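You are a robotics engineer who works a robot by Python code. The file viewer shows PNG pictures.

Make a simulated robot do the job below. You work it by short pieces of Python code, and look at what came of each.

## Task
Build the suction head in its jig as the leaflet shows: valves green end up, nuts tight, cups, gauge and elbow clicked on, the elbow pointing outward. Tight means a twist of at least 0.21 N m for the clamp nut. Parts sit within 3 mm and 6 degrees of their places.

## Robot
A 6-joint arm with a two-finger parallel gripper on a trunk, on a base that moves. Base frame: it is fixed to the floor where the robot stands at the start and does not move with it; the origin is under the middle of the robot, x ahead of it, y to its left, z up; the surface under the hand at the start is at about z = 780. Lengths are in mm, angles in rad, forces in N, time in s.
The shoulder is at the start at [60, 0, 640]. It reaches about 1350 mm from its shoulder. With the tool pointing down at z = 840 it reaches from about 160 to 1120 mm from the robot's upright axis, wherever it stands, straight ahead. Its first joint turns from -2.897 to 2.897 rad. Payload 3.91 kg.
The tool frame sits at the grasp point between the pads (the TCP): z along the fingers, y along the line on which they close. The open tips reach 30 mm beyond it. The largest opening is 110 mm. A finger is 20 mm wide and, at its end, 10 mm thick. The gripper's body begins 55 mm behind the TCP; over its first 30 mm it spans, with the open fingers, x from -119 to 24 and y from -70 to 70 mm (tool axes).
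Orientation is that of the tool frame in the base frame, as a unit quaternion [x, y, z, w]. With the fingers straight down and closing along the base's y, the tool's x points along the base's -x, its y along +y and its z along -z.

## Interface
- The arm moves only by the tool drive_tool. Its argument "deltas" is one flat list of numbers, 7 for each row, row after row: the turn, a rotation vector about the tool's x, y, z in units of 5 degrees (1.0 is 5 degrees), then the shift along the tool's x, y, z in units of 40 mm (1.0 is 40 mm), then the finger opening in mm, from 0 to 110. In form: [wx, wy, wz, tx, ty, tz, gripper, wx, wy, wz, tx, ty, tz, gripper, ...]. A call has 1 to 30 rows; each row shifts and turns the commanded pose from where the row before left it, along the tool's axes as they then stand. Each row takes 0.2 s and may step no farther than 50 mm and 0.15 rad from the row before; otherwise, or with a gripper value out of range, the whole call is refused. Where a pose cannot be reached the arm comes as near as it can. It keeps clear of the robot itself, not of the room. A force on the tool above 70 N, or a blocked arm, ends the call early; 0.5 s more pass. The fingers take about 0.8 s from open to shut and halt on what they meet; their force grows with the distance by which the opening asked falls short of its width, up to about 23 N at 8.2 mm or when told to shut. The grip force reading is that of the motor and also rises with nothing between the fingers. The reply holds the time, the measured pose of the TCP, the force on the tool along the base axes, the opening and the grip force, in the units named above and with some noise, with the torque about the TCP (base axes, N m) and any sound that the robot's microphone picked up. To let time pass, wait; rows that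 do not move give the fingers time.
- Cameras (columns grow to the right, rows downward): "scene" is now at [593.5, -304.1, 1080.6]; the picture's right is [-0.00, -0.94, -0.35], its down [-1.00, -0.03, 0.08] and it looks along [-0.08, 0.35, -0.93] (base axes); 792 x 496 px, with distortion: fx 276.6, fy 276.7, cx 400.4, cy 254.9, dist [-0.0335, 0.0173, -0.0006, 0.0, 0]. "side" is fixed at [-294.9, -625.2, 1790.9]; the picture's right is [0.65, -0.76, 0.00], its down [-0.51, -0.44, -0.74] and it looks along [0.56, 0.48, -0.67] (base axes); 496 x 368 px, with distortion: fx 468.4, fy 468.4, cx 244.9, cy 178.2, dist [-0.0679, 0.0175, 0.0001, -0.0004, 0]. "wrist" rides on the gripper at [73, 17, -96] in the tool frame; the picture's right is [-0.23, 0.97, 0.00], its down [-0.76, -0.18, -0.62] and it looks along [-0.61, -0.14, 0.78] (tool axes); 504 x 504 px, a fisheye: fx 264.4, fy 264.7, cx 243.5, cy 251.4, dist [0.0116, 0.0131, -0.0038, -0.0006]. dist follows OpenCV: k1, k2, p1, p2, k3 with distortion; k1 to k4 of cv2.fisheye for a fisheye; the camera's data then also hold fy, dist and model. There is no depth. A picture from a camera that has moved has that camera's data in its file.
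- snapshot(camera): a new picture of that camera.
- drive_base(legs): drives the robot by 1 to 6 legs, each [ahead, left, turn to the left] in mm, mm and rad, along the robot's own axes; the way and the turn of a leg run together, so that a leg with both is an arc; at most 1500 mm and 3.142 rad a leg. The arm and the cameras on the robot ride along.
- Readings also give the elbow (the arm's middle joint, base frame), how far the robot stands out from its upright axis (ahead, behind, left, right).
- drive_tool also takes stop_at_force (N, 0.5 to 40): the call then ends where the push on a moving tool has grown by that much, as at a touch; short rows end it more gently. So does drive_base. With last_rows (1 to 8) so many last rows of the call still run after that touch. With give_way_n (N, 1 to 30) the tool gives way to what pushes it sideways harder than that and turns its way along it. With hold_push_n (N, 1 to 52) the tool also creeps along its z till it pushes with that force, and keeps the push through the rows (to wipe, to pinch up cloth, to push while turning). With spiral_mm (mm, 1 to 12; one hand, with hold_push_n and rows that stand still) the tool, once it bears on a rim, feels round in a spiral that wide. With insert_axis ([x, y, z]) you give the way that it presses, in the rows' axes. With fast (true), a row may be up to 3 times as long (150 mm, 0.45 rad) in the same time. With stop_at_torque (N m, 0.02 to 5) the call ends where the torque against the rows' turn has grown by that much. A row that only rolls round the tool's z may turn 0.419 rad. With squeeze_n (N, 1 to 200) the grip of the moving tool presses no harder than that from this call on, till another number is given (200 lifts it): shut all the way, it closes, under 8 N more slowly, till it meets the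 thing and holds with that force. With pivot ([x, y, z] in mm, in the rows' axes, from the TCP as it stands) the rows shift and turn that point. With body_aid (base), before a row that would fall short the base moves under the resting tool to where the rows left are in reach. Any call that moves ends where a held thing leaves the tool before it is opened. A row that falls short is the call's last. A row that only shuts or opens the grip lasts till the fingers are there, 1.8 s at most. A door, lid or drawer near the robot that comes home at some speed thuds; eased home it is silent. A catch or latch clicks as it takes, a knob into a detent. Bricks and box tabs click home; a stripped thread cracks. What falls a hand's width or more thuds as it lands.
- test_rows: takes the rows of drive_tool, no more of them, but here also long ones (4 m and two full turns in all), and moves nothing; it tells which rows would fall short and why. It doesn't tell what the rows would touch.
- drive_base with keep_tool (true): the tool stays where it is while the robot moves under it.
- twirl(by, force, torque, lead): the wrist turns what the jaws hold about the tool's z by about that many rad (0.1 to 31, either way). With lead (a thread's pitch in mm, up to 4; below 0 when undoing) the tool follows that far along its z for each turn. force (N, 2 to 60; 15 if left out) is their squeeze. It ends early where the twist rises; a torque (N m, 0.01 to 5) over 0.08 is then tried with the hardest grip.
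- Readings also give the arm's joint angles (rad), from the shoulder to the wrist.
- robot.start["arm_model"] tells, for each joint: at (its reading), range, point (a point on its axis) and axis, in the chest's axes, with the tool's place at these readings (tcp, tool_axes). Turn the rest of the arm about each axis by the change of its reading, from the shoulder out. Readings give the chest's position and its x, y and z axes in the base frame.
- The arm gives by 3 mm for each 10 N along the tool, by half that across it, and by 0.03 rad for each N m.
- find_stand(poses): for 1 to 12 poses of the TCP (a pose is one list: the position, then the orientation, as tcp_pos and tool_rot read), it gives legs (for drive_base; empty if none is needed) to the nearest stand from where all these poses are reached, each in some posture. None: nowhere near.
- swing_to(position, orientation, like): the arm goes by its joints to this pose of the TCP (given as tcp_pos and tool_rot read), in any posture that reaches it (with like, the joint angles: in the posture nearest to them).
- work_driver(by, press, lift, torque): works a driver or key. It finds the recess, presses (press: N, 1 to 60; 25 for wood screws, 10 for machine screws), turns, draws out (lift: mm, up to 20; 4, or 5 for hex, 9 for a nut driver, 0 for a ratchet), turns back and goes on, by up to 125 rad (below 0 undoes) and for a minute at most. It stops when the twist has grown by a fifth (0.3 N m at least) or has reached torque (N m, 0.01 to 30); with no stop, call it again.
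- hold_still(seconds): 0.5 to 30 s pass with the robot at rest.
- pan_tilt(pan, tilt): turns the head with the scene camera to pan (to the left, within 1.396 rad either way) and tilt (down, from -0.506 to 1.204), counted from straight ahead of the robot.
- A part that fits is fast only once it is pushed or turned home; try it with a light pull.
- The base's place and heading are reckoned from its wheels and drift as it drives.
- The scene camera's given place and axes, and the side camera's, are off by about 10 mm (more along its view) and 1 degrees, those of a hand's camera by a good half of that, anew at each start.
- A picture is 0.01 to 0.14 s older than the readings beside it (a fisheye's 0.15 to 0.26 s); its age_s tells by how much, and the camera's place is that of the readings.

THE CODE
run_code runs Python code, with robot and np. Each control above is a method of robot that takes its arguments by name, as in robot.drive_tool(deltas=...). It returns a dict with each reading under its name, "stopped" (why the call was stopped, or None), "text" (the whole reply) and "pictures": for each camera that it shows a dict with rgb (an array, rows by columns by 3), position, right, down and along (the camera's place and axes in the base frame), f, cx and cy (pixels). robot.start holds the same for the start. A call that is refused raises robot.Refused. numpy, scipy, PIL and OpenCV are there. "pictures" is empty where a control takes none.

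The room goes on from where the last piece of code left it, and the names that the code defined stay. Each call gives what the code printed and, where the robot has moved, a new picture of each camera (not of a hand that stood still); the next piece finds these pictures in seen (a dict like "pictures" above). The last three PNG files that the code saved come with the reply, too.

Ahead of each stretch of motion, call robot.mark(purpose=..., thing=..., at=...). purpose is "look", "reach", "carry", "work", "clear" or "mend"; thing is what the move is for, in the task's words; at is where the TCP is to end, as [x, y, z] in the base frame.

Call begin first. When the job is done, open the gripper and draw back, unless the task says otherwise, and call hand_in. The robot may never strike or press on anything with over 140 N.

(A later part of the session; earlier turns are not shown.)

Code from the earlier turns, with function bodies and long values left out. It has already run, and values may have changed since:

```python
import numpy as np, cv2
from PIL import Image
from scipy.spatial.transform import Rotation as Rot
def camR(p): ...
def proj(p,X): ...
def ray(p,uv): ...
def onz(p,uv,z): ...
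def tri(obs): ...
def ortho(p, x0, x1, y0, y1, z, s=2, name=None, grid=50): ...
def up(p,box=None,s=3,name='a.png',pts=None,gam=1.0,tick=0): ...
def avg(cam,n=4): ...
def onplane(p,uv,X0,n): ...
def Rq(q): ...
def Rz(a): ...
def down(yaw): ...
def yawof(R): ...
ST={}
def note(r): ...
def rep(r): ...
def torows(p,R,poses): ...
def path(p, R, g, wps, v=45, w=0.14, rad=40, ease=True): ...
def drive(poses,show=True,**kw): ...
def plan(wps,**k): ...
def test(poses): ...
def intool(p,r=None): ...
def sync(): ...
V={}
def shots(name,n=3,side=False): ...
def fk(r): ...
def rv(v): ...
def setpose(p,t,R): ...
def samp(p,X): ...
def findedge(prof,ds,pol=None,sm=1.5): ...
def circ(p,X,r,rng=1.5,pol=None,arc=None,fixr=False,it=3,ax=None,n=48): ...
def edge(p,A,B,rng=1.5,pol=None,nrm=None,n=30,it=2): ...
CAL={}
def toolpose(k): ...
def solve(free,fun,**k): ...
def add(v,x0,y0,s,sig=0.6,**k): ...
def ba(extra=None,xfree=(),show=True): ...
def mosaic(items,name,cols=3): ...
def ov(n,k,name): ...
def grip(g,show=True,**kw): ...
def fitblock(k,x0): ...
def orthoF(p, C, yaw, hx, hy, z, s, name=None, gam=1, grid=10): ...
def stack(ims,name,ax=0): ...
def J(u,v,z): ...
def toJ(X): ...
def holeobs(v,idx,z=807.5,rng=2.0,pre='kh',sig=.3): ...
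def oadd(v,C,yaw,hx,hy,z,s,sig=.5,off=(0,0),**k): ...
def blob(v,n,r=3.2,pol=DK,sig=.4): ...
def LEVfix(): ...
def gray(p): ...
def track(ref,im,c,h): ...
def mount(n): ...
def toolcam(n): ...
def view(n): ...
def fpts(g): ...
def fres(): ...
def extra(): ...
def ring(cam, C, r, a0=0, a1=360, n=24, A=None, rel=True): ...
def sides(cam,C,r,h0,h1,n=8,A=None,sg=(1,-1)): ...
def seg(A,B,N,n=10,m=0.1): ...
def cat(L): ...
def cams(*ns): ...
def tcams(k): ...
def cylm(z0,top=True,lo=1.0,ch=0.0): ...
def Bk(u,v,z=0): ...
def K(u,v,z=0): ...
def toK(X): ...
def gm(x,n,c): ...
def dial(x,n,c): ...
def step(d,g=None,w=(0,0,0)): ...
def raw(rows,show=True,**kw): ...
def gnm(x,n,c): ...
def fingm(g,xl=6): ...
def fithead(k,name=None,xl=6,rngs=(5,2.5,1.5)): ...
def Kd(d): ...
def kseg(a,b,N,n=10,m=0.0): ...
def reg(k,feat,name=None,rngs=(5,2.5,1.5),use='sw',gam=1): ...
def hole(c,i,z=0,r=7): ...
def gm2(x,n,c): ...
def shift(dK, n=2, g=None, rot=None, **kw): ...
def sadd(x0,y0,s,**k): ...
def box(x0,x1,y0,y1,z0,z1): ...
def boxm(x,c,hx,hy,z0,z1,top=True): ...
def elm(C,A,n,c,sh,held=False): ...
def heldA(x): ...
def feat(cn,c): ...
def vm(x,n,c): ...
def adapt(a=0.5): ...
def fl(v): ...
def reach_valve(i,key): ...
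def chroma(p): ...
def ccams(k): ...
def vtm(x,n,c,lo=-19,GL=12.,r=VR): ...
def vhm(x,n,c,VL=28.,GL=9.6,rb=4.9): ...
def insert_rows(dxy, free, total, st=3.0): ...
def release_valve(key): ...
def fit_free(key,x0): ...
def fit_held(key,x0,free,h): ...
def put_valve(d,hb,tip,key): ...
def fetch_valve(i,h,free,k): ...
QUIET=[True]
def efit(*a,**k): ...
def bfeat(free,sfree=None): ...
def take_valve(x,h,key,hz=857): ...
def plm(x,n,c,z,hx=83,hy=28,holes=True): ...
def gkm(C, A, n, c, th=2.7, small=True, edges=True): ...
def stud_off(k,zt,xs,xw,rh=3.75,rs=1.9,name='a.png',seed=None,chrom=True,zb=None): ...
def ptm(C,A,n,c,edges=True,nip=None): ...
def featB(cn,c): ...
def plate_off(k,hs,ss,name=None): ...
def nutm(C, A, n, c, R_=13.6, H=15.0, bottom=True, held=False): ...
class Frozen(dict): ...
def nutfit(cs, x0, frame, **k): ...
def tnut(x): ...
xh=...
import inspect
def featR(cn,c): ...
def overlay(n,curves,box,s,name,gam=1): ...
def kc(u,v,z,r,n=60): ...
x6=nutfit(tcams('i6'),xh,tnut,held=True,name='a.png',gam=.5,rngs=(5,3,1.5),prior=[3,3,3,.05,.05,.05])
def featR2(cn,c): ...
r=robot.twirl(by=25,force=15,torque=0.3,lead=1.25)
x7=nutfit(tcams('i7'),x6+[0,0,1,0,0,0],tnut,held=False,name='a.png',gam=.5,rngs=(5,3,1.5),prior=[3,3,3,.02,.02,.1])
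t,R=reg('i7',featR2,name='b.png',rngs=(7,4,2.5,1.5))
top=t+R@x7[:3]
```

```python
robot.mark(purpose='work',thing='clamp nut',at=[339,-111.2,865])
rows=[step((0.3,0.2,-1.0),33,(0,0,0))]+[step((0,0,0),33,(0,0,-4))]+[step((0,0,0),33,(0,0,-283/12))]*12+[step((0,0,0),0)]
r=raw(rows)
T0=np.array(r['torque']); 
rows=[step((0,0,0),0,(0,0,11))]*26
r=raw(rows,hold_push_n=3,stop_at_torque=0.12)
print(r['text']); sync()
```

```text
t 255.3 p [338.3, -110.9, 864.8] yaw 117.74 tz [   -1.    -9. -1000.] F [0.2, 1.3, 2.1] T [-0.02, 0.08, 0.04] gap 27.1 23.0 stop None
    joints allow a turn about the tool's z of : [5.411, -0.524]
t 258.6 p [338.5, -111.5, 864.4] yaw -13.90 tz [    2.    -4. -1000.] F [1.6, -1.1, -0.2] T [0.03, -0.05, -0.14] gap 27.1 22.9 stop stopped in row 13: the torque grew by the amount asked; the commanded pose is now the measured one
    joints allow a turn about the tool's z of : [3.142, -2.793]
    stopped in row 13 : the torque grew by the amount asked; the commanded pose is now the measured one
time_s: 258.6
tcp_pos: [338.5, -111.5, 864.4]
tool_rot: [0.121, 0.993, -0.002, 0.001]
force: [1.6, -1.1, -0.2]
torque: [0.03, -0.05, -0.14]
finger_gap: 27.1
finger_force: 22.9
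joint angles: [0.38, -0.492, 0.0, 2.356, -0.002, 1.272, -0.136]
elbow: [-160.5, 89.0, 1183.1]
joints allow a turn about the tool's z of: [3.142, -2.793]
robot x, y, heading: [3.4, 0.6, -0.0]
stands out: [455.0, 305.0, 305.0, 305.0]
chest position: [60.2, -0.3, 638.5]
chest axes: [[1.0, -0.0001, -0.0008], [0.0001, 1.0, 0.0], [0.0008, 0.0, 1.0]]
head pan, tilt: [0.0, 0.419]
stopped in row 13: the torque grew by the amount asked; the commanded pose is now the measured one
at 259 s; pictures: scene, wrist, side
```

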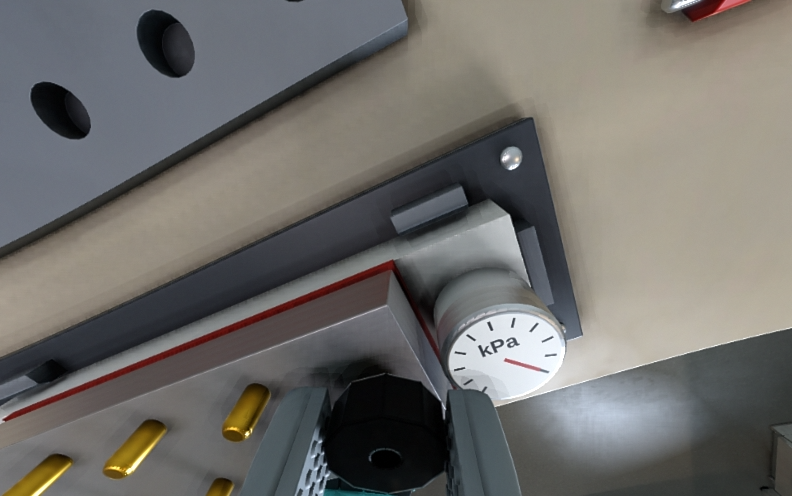

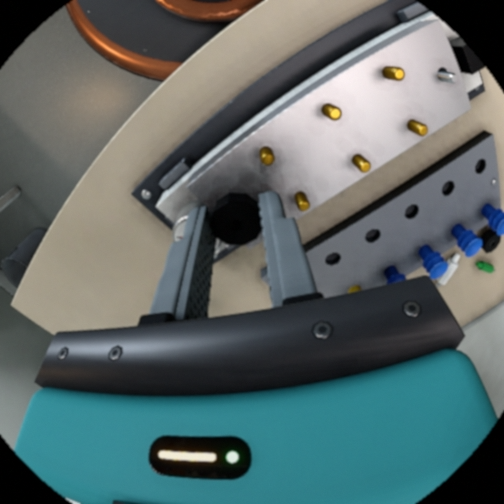

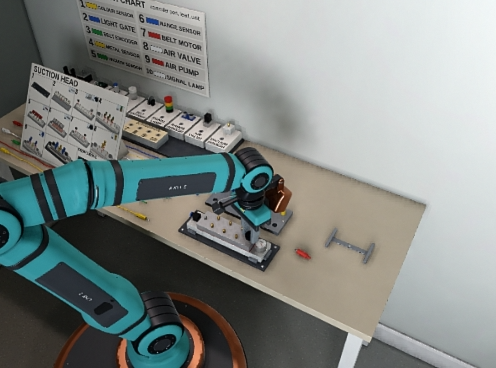

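```python
def tz(): return ST['r']['torque'][2]
def yawof(R): return np.degrees(np.arctan2(-R[1,0],-R[0,0]))
log=[]
for i in range(8):
    d=3.0 if tz()<0.12 else 2.0
    r=raw([step((0,0,0),0,(0,0,d))],show=False)
    log.append((round(yawof(ST['R']),2),r['torque'],r['force'],r['finger_gap'],r['stopped'],[k for k in r if 'hear' in k]))
    print(log[-1])
    if tz()>=0.27: break
```

```text
(np.float64(-15.87), [0.01, -0.03, 0.13], [-1.0, -0.4, -0.5], 27.1, None, [])
(np.float64(-17.95), [-0.01, 0.04, 0.19], [-1.5, -1.3, 1.7], 27.1, None, [])
(np.float64(-20.04), [-0.01, -0.02, 0.16], [-0.3, -0.7, 0.9], 27.1, None, [])
(np.float64(-22.15), [0.04, 0.01, 0.12], [-0.9, -0.8, -1.2], 26.6, None, [])
(np.float64(-24.01), [0.04, -0.01, 0.16], [0.1, -1.6, 0.0], 26.5, None, [])
(np.float64(-25.77), [-0.02, 0.04, 0.14], [-0.2, -0.6, 1.8], 26.7, None, [])
(np.float64(-28.13), [0.02, 0.02, 0.1], [-0.4, -1.7, 0.7], 26.6, None, [])
(np.float64(-31.43), [0.01, 0.0, 0.04], [-0.4, -1.3, 0.0], 26.2, None, [])
at 264 s; pictures: scene, wrist, side
```

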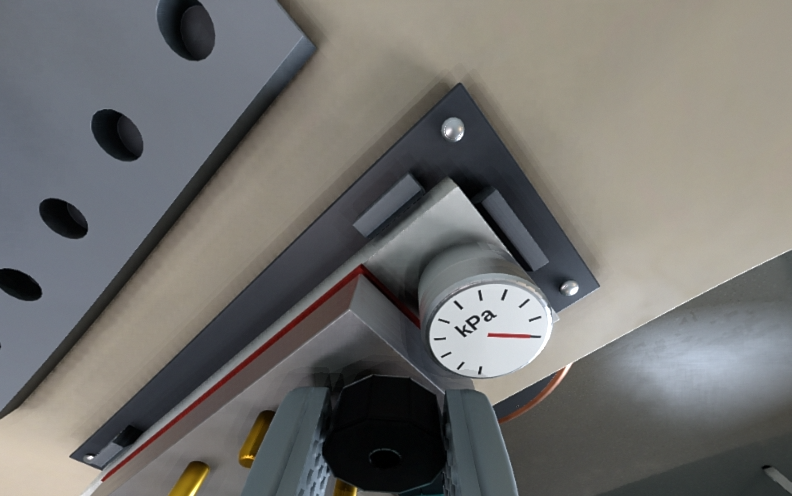

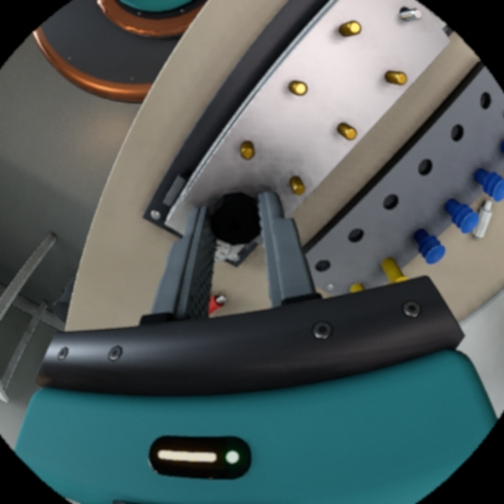

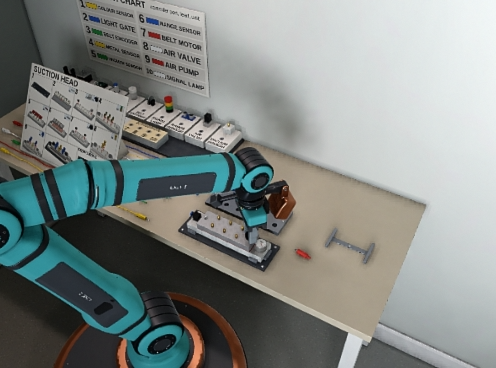

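```python
shots('i8',4)
fithead('i8')
best=None
for a0 in (-0.3,-0.15,0.0,0.15,0.3):
    QUIET[0]=True
    x=nutfit(tcams('i8'),np.array([0,0.3,20,0,0,a0]),tnut,held=True,gam=.5,rngs=(5,3,1.5),prior=[3,3,3,.02,.02,.2])
    print(a0,x,np.degrees(x[5]))
QUIET[0]=False
up(V['i8s'],(290,350,490,496),7,'a.png',gam=.5)
```

```text
fit [ 0.38 -0.01 19.63 -0.01  0.02 -0.24] {'i8s': 0.2, 'i8w': 0.25}
-0.3 [ 0.38 -0.01 19.63 -0.01  0.02 -0.24] -13.784999315776972
fit [ 0.39 -0.02 19.64 -0.01  0.02 -0.24] {'i8s': 0.18, 'i8w': 0.23}
-0.15 [ 0.39 -0.02 19.64 -0.01  0.02 -0.24] -13.72203678453616
fit [ 0.35 -0.03 19.62 -0.01  0.02 -0.23] {'i8s': 0.27, 'i8w': 0.21}
0.0 [ 0.35 -0.03 19.62 -0.01  0.02 -0.23] -13.312178813981532
fit [ 0.25  0.06 19.62  0.    0.03  0.35] {'i8s': 0.4, 'i8w': 0.22}
0.15 [ 0.25  0.06 19.62  0.    0.03  0.35] 20.170526320909996
fit [ 0.37  0.01 19.62 -0.    0.02  0.39] {'i8s': 0.21, 'i8w': 0.29}
0.3 [ 0.37  0.01 19.62 -0.    0.02  0.39] 22.347157801911962
at 264 s; pictures: a.png
```

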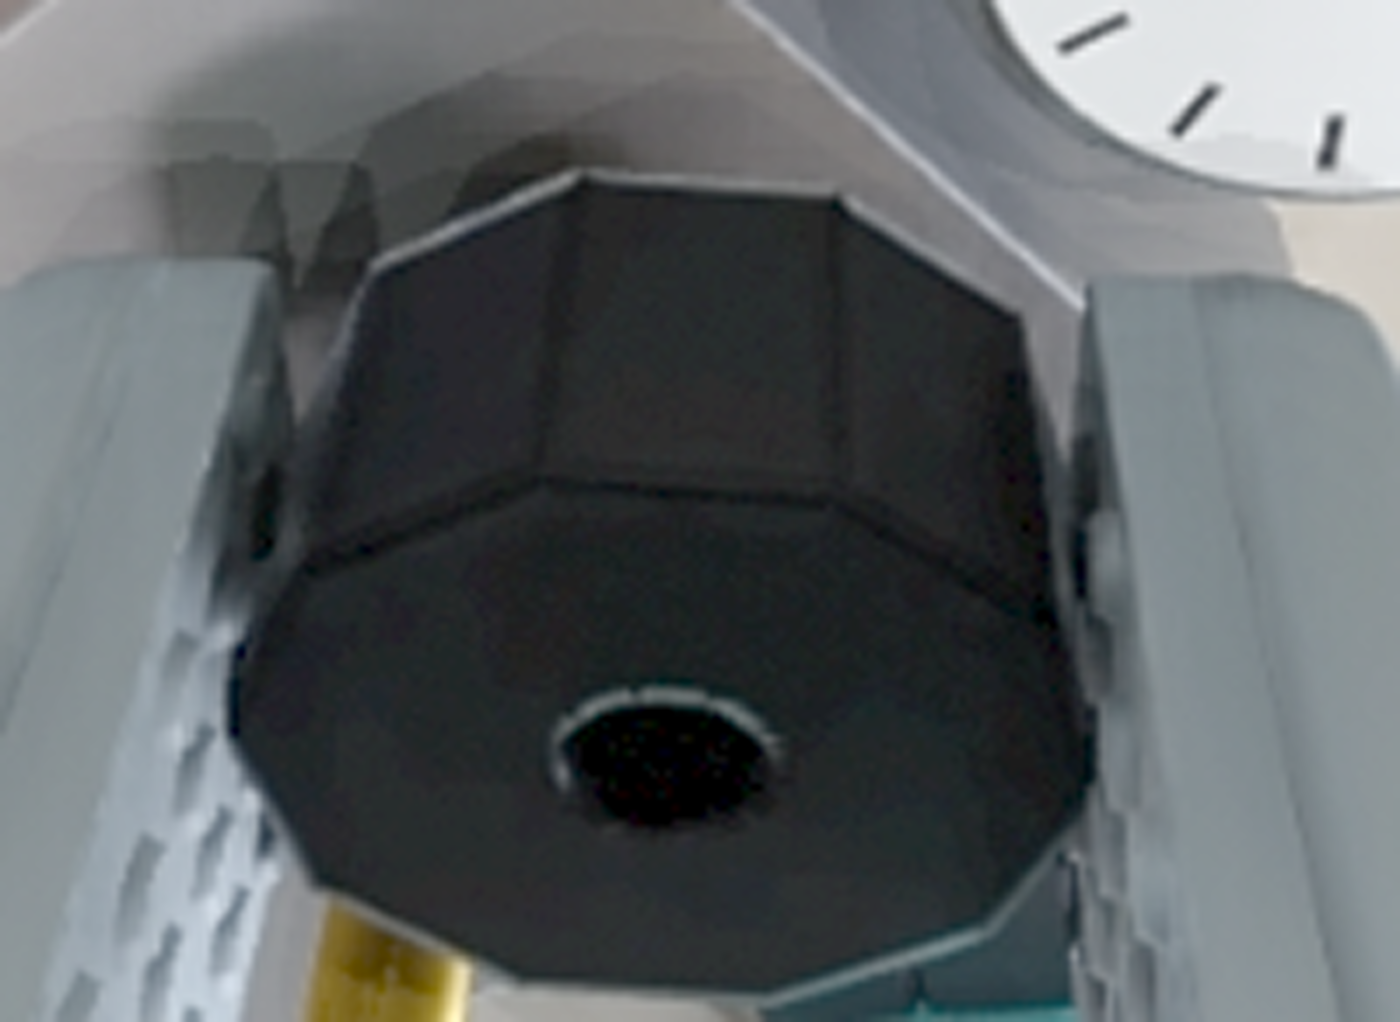

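```python
robot.mark(purpose='work',thing='clamp nut',at=[338.5,-111.5,864.4])
print('start torque',ST['r']['torque'])
r=raw([step((0,0,0),0,(0,0,6))]*12,stop_at_torque=0.25)
print(r['text']); sync()
shots('i9',4); fithead('i9')
QUIET[0]=True
for a0 in (-0.2,0.0,0.2):
    x=nutfit(tcams('i9'),np.array([0.3,0,19.6,0,0,a0]),tnut,held=True,gam=.5,rngs=(5,3,1.5),prior=[3,3,3,.02,.02,.2])
    print(a0,x,np.degrees(x[5]))
QUIET[0]=False
```

```text
start torque [0.01, 0.0, 0.04]
t 264.9 p [338.2, -110.5, 864.6] yaw -44.67 tz [    1.    -3. -1000.] F [0.1, 1.5, -0.2] T [0.0, -0.05, -0.26] gap 26.0 23.1 stop stopped in row 4: the torque grew by the amount asked; the commanded pose is now the measured one
    joints allow a turn about the tool's z of : [2.618, -3.316]
    stopped in row 4 : the torque grew by the amount asked; the commanded pose is now the measured one
time_s: 264.9
tcp_pos: [338.2, -110.5, 864.6]
tool_rot: [0.38, 0.925, -0.001, 0.001]
force: [0.1, 1.5, -0.2]
torque: [0.0, -0.05, -0.26]
finger_gap: 26.0
finger_force: 23.1
joint angles: [0.377, -0.49, 0.0, 2.356, -0.003, 1.274, 0.403]
elbow: [-164.3, 89.6, 1184.2]
joints allow a turn about the tool's z of: [2.618, -3.316]
robot x, y, heading: [3.4, 0.6, -0.0]
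stands out: [443.0, 305.0, 305.0, 305.0]
chest position: [60.2, -0.2, 638.5]
chest axes: [[1.0, 0.0, -0.0007], [0.0, 1.0, -0.0001], [0.0007, 0.0001, 1.0]]
head pan, tilt: [0.0, 0.419]
stopped in row 4: the torque grew by the amount asked; the commanded pose is now the measured one
fit [-0.41  0.55 19.66 -0.    0.02 -0.32] {'i9s': 0.25, 'i9w': 0.37}
-0.2 [-0.41  0.55 19.66 -0.    0.02 -0.32] -18.11475840486351
fit [-0.41  0.29 19.6  -0.01  0.02  0.11] {'i9s': 0.72, 'i9w': 0.46}
0.0 [-0.41  0.29 19.6  -0.01  0.02  0.11] 6.467110188189282
fit [-0.43  0.64 19.62 -0.    0.02  0.31] {'i9s': 0.2, 'i9w': 0.36}
0.2 [-0.43  0.64 19.62 -0.    0.02  0.31] 17.548692617901214
at 265 s; pictures: scene, wrist, side
```

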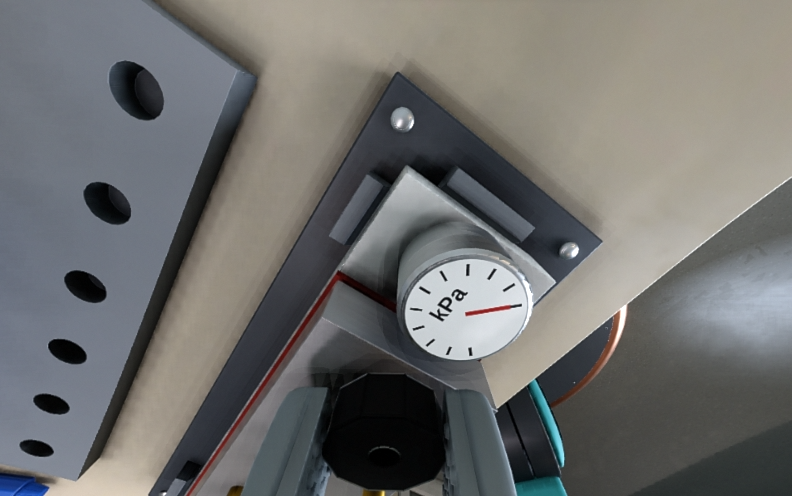

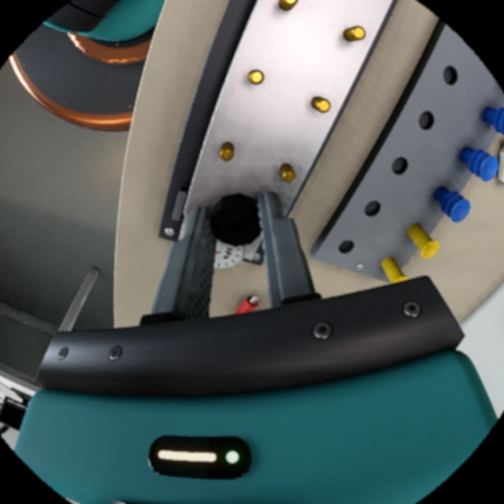

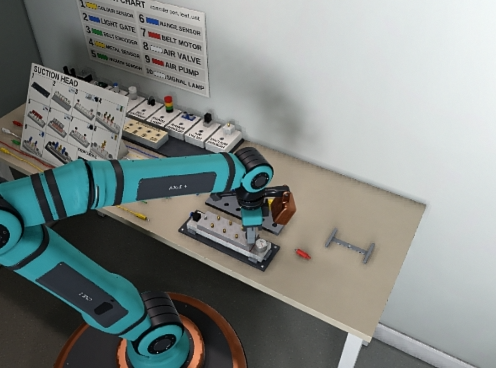

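```python
r=raw([step((0,0,0),0,(0,0,7))])
print(r['torque'],[ (k,r[k]) for k in r if 'hear' in k or 'sound' in k])
shots('iA',4); fithead('iA')
QUIET[0]=True
for a0 in (-0.35,):
    x=nutfit(tcams('iA'),np.array([0,0.3,19.6,0,0,a0]),tnut,held=True,gam=.5,rngs=(5,3,1.5),prior=[3,3,3,.02,.02,.2])
    print(a0,x,np.degrees(x[5]), yawof(ST['R']))
QUIET[0]=False
```

```text
t 265.6 p [338.2, -111.1, 864.4] yaw -50.67 tz [    0.    -4. -1000.] F [-0.3, 1.7, 0.2] T [0.03, -0.03, 0.35] gap 26.2 23.2 stop None
    joints allow a turn about the tool's z of : [2.443, -3.491]
[0.03, -0.03, 0.35] []
fit [-0.46  0.54 19.64 -0.    0.02 -0.33] {'iAs': 0.19, 'iAw': 0.39}
-0.35 [-0.46  0.54 19.64 -0.    0.02 -0.33] -19.06691217928224 -50.67027588661095
at 266 s; pictures: scene, wrist, side
```

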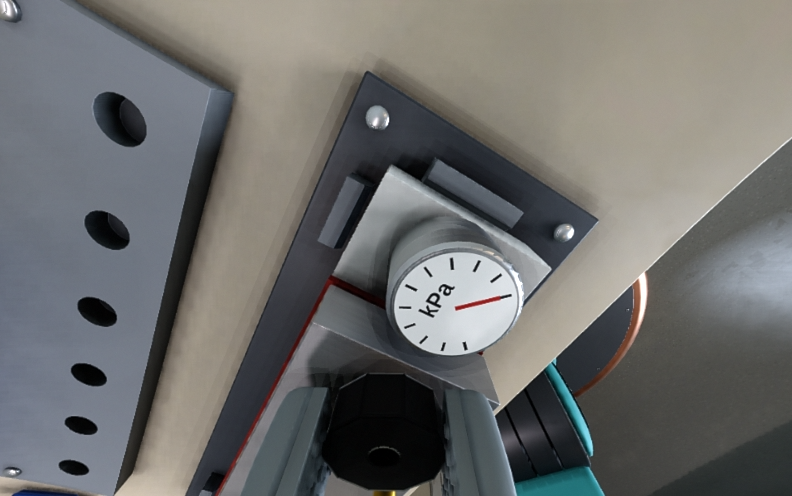

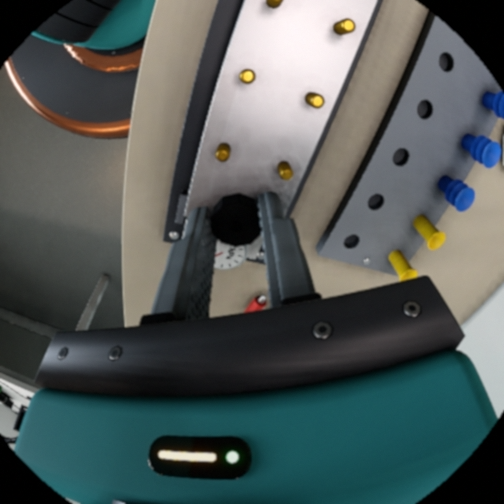

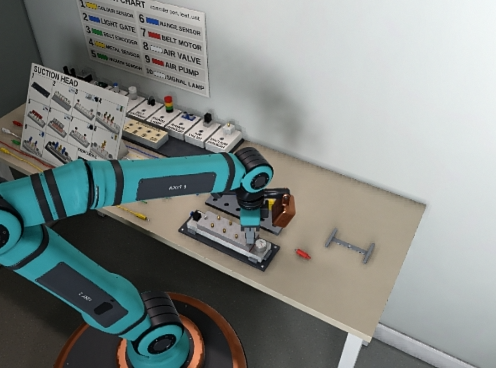

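```python
ims=[]
for n in ['As','0s','Hs']:
    try:
        ims.append(orthoF(view(n),(512.9,109.2),0,70,70,792,3.6,gam=.8,grid=10))
    except Exception as e: print(n,e)
Image.fromarray(np.hstack(ims)).save('a.png')
for n in ['As','0s','Hs','h3s','h4s','i1s','i2s','g0s','g4s']: print(n,view(n)['position'])
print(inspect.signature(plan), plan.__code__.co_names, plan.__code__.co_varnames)
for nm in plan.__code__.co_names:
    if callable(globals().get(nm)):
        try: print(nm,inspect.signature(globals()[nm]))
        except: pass
```

```text
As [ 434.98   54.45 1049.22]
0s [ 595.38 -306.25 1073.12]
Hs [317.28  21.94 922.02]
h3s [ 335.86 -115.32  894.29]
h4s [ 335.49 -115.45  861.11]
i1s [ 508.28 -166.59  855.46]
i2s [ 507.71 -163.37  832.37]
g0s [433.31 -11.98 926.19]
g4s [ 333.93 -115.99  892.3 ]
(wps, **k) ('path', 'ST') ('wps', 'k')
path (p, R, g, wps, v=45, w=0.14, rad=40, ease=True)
at 266 s; pictures: a.png
```

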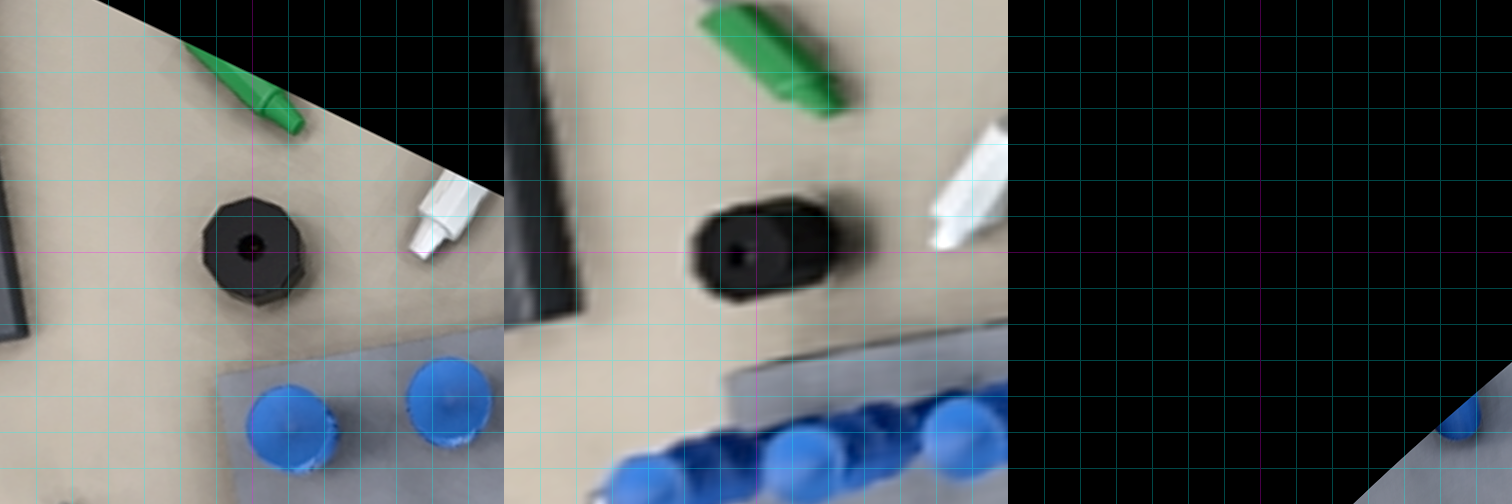

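```python
ims=[orthoF(view('0s'),(540,130),0,200,200,790,1.9,gam=.8,grid=50),orthoF(view('Aw'),(540,130),0,200,200,790,1.9,gam=.8,grid=50)]
Image.fromarray(np.hstack(ims)).save('a.png')
up(V['0s'],(60,120,330,380),5,'b.png')
```

```text
at 266 s; pictures: a.png, b.png
```

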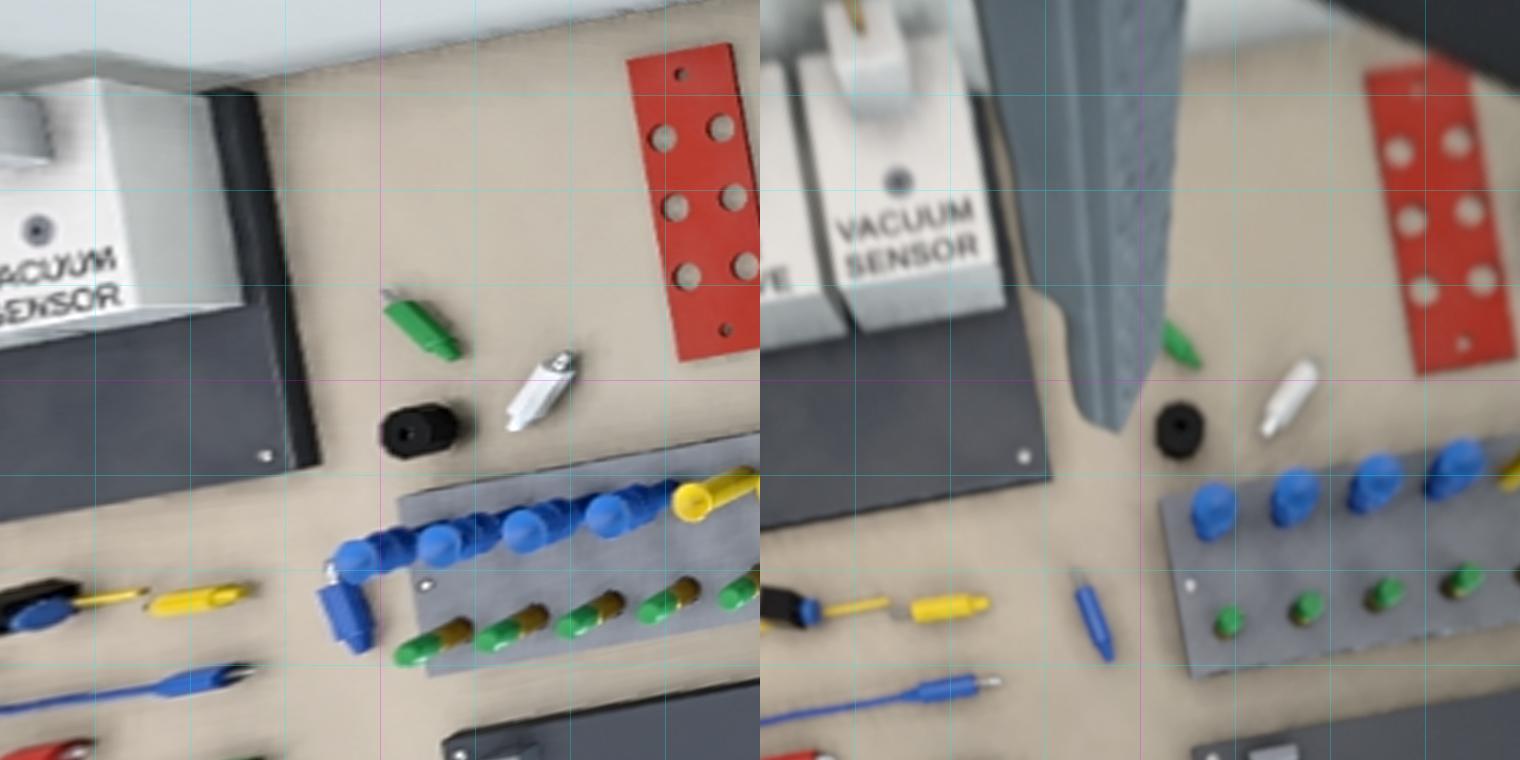

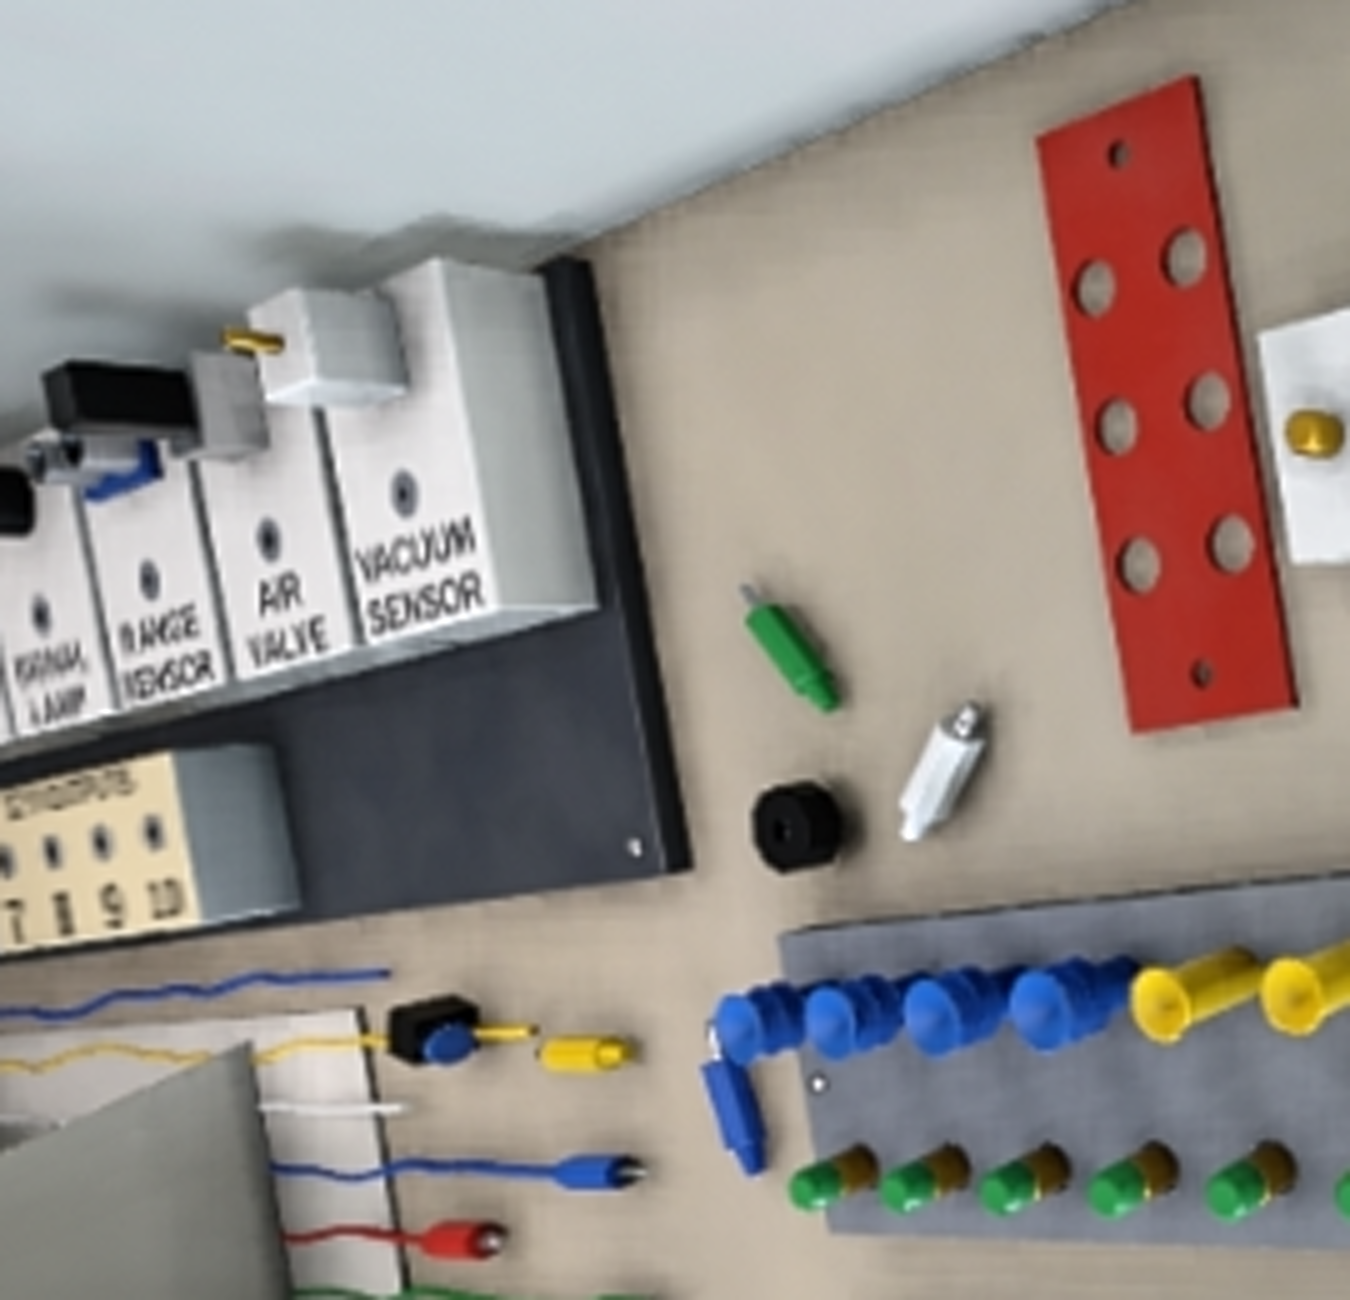

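```python
sync()
robot.mark(purpose='clear',thing='clamp nut',at=[338.2,-111.1,880])
grip(34)
robot.mark(purpose='reach',thing='second clamp nut',at=[512.9,109.2,814])
p=ST['p']
P=plan([([p[0],p[1],900],down(-50),36),([512.9,109.2,892],down(-1),38),([512.9,109.2,838],down(-1),38)],rad=30)
print(len(P)); drive(P)
shots('j1',3); fithead('j1')
Image.fromarray(V['j1s']['rgb']).resize((1584,992),Image.LANCZOS).save('a.png')
```

```text
t 266.2 p [337.3, -111.0, 864.1] yaw -51.18 tz [   -1.    -2. -1000.] F [0.8, 0.3, 0.0] T [0.0, 0.03, 0.05] gap 34.0 0.0 stop None
    mean force : [-0.18, 1.06, -0.63]
    joints allow a turn about the tool's z of : [2.443, -3.491]
10
t 268.7 p [515.3, 108.0, 838.3] yaw -1.60 tz [   -4.    -6. -1000.] F [0.9, 0.0, 0.0] T [-0.02, -0.04, 0.0] gap 37.7 0.1 stop None
    joints allow a turn about the tool's z of : [2.618, -3.142]
at 269 s; pictures: scene, wrist, side, a.png
```

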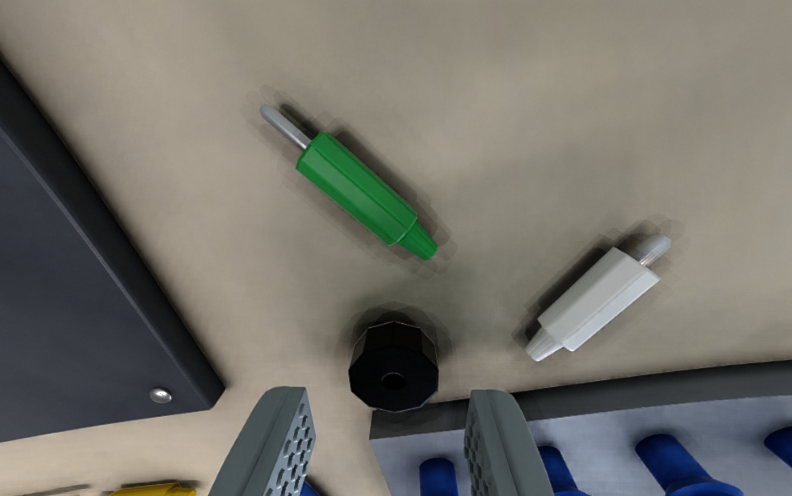

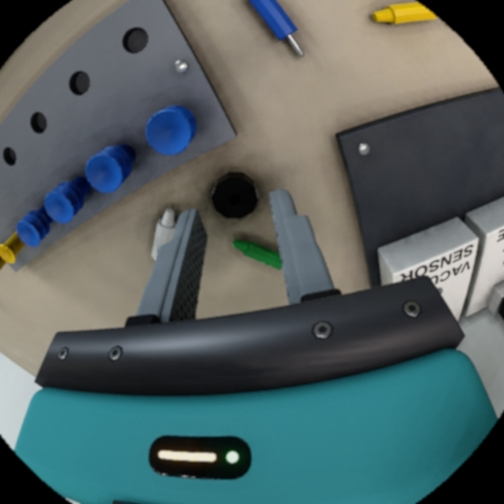

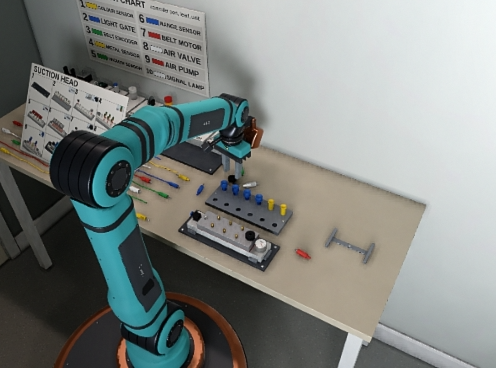

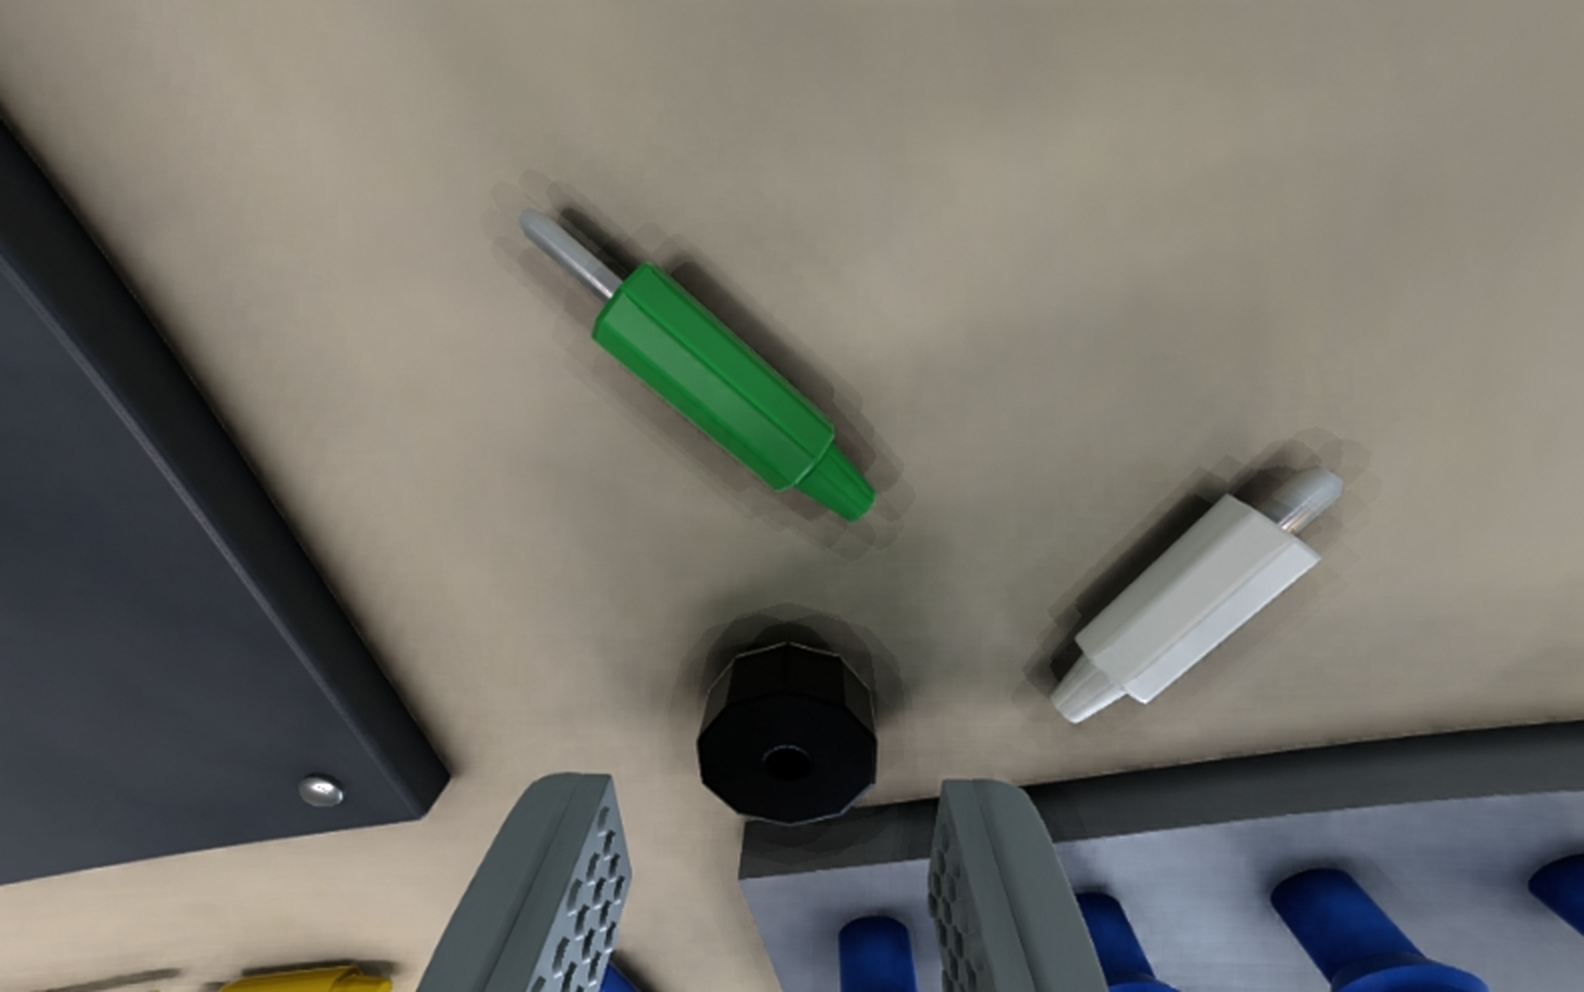

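```python
x=nutfit(tcams('j1'),np.array([1.5,0.5,41.3,0,0,0]),tnut,held=False,gam=.5,rngs=(7,4,2.5,1.5),prior=[5,5,3,.01,.01,.2],name='a.png')
print(x,np.degrees(x[5]))
xj=x.copy()
print('base',ST['p']+ST['R']@x[:3])
```

```text
fit [ 3.11 -0.5  43.04 -0.01  0.   -0.01] {'j1s': 0.23, 'j1w': 0.36}
[ 3.11 -0.5  43.04 -0.01  0.   -0.01] -0.7998743031615798
base [512.   107.33 795.27]
at 269 s; pictures: a.png
```

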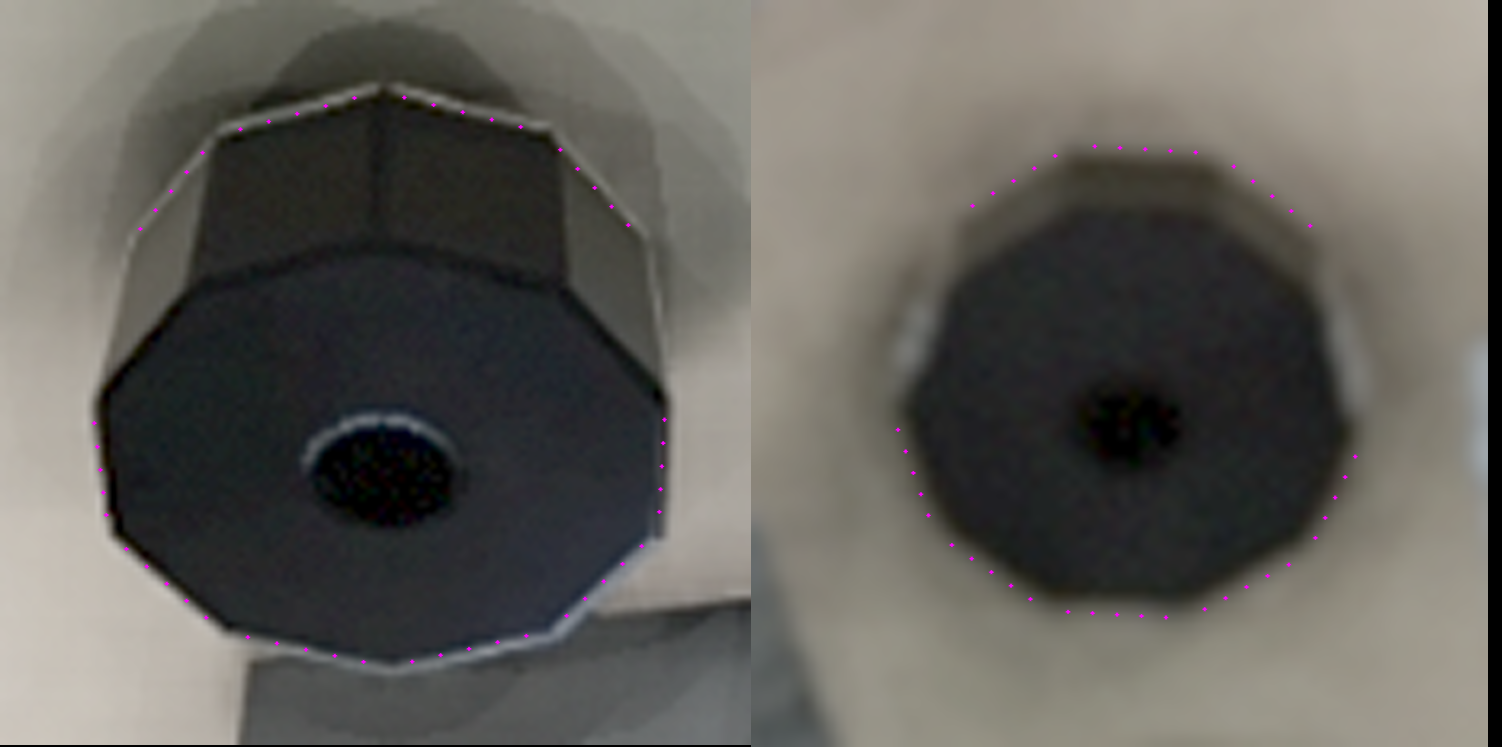

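```python
w=np.degrees(Rot.from_matrix(ST['R'].T@down(yawof(ST['R'])+0.8)).as_rotvec())
d=np.array([3.1,-0.5,24.7])
r=raw([step(d*[.6,.6,.35],36,w*.6),step(d*[.4,.4,.4],35,w*.4),step(d*[0,0,.25],35)])
shots('j2',3); fithead('j2')
x=nutfit(tcams('j2'),np.array([0,0,18.3,0,0,0]),tnut,held=False,gam=.5,rngs=(7,4,2.5,1.5),prior=[5,5,3,.01,.01,.2],name='a.png')
print(x,np.degrees(x[5])); xj=x.copy()
```

```text
t 269.8 p [513.0, 108.6, 813.0] yaw -1.03 tz [    6.     6. -1000.] F [-0.4, -0.3, -0.5] T [0.0, 0.01, 0.01] gap 34.6 0.1 stop None
    joints allow a turn about the tool's z of : [2.618, -3.142]
fit [-0.85  0.   17.44 -0.02  0.03 -0.01] {'j2s': 0.59, 'j2w': 0.41}
[-0.85  0.   17.44 -0.02  0.03 -0.01] -0.6128695151452048
at 270 s; pictures: scene, wrist, side, a.png
```

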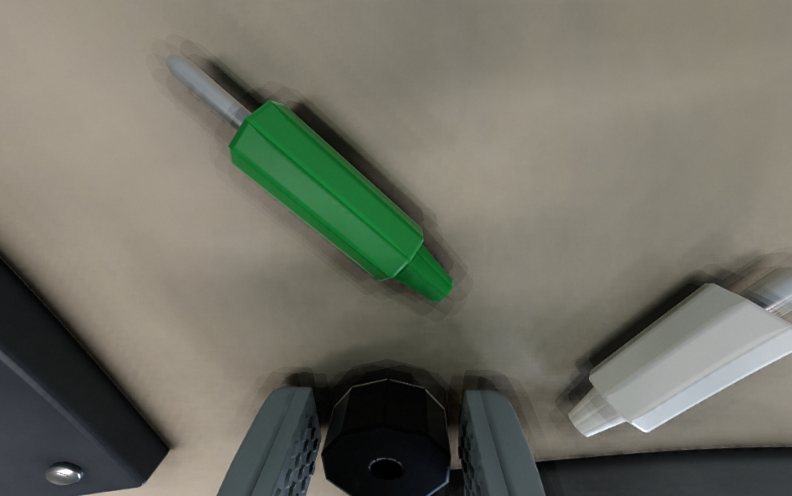

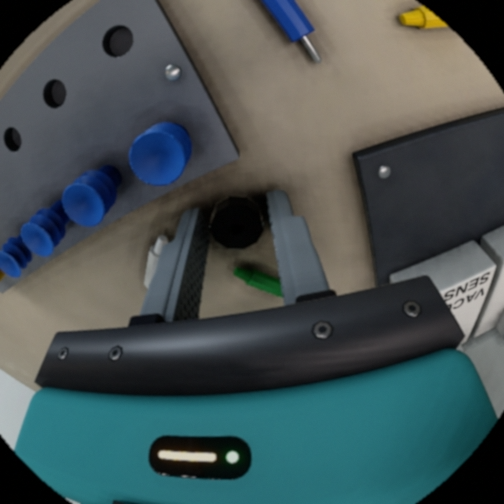

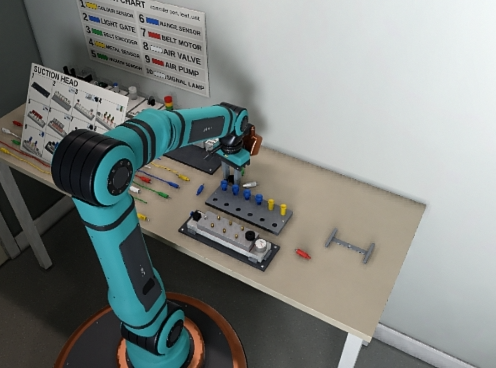

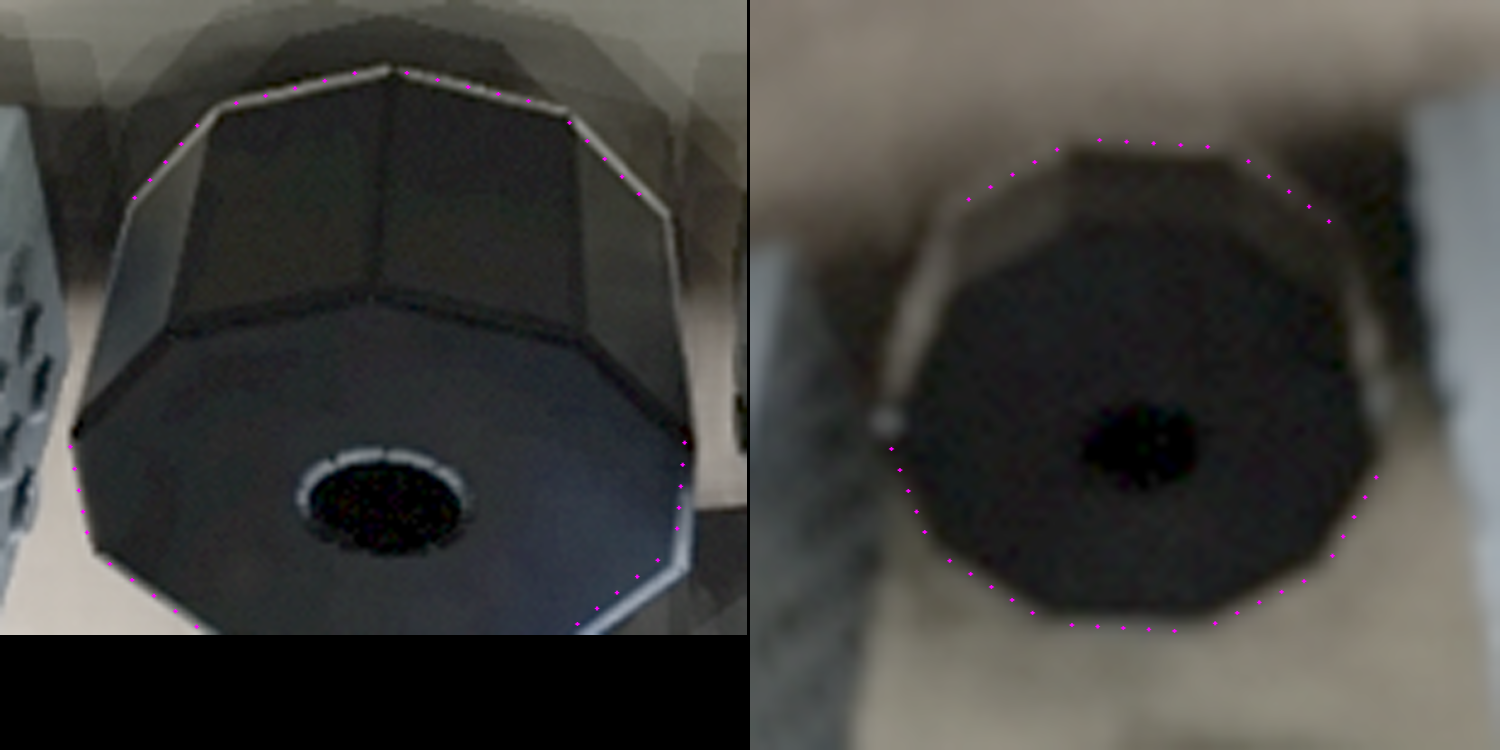

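```python
r=raw([step((-0.5,0,-0.4),35),step((0,0,0),0)])
shots('j3',3)
assert 25.5<r['finger_gap']<28
adapt(0.5)
tgt=np.array([314.2,26.7,879.5])
robot.mark(purpose='carry',thing='second clamp nut',at=[314.2,26.7,872])
p=ST['p']
P=plan([([p[0],p[1],825],down(-1),0,8),([p[0],p[1],893],down(20),0),([tgt[0],tgt[1],893],down(160),0),(tgt,down(166),0,12)],rad=25)
print(len(P)); print(test(P))
```

```text
t 270.5 p [512.8, 108.8, 812.8] yaw -0.46 tz [    4.     4. -1000.] F [0.5, 0.7, -1.2] T [0.0, -0.03, -0.02] gap 27.0 23.0 stop None
    joints allow a turn about the tool's z of : [2.618, -3.142]
  M-C [ 2.46 -0.01 -0.9 ] [-1.98  0.03 -4.5 ]
25
25 every row is in reach
None
at 271 s; pictures: scene, wrist, side
```

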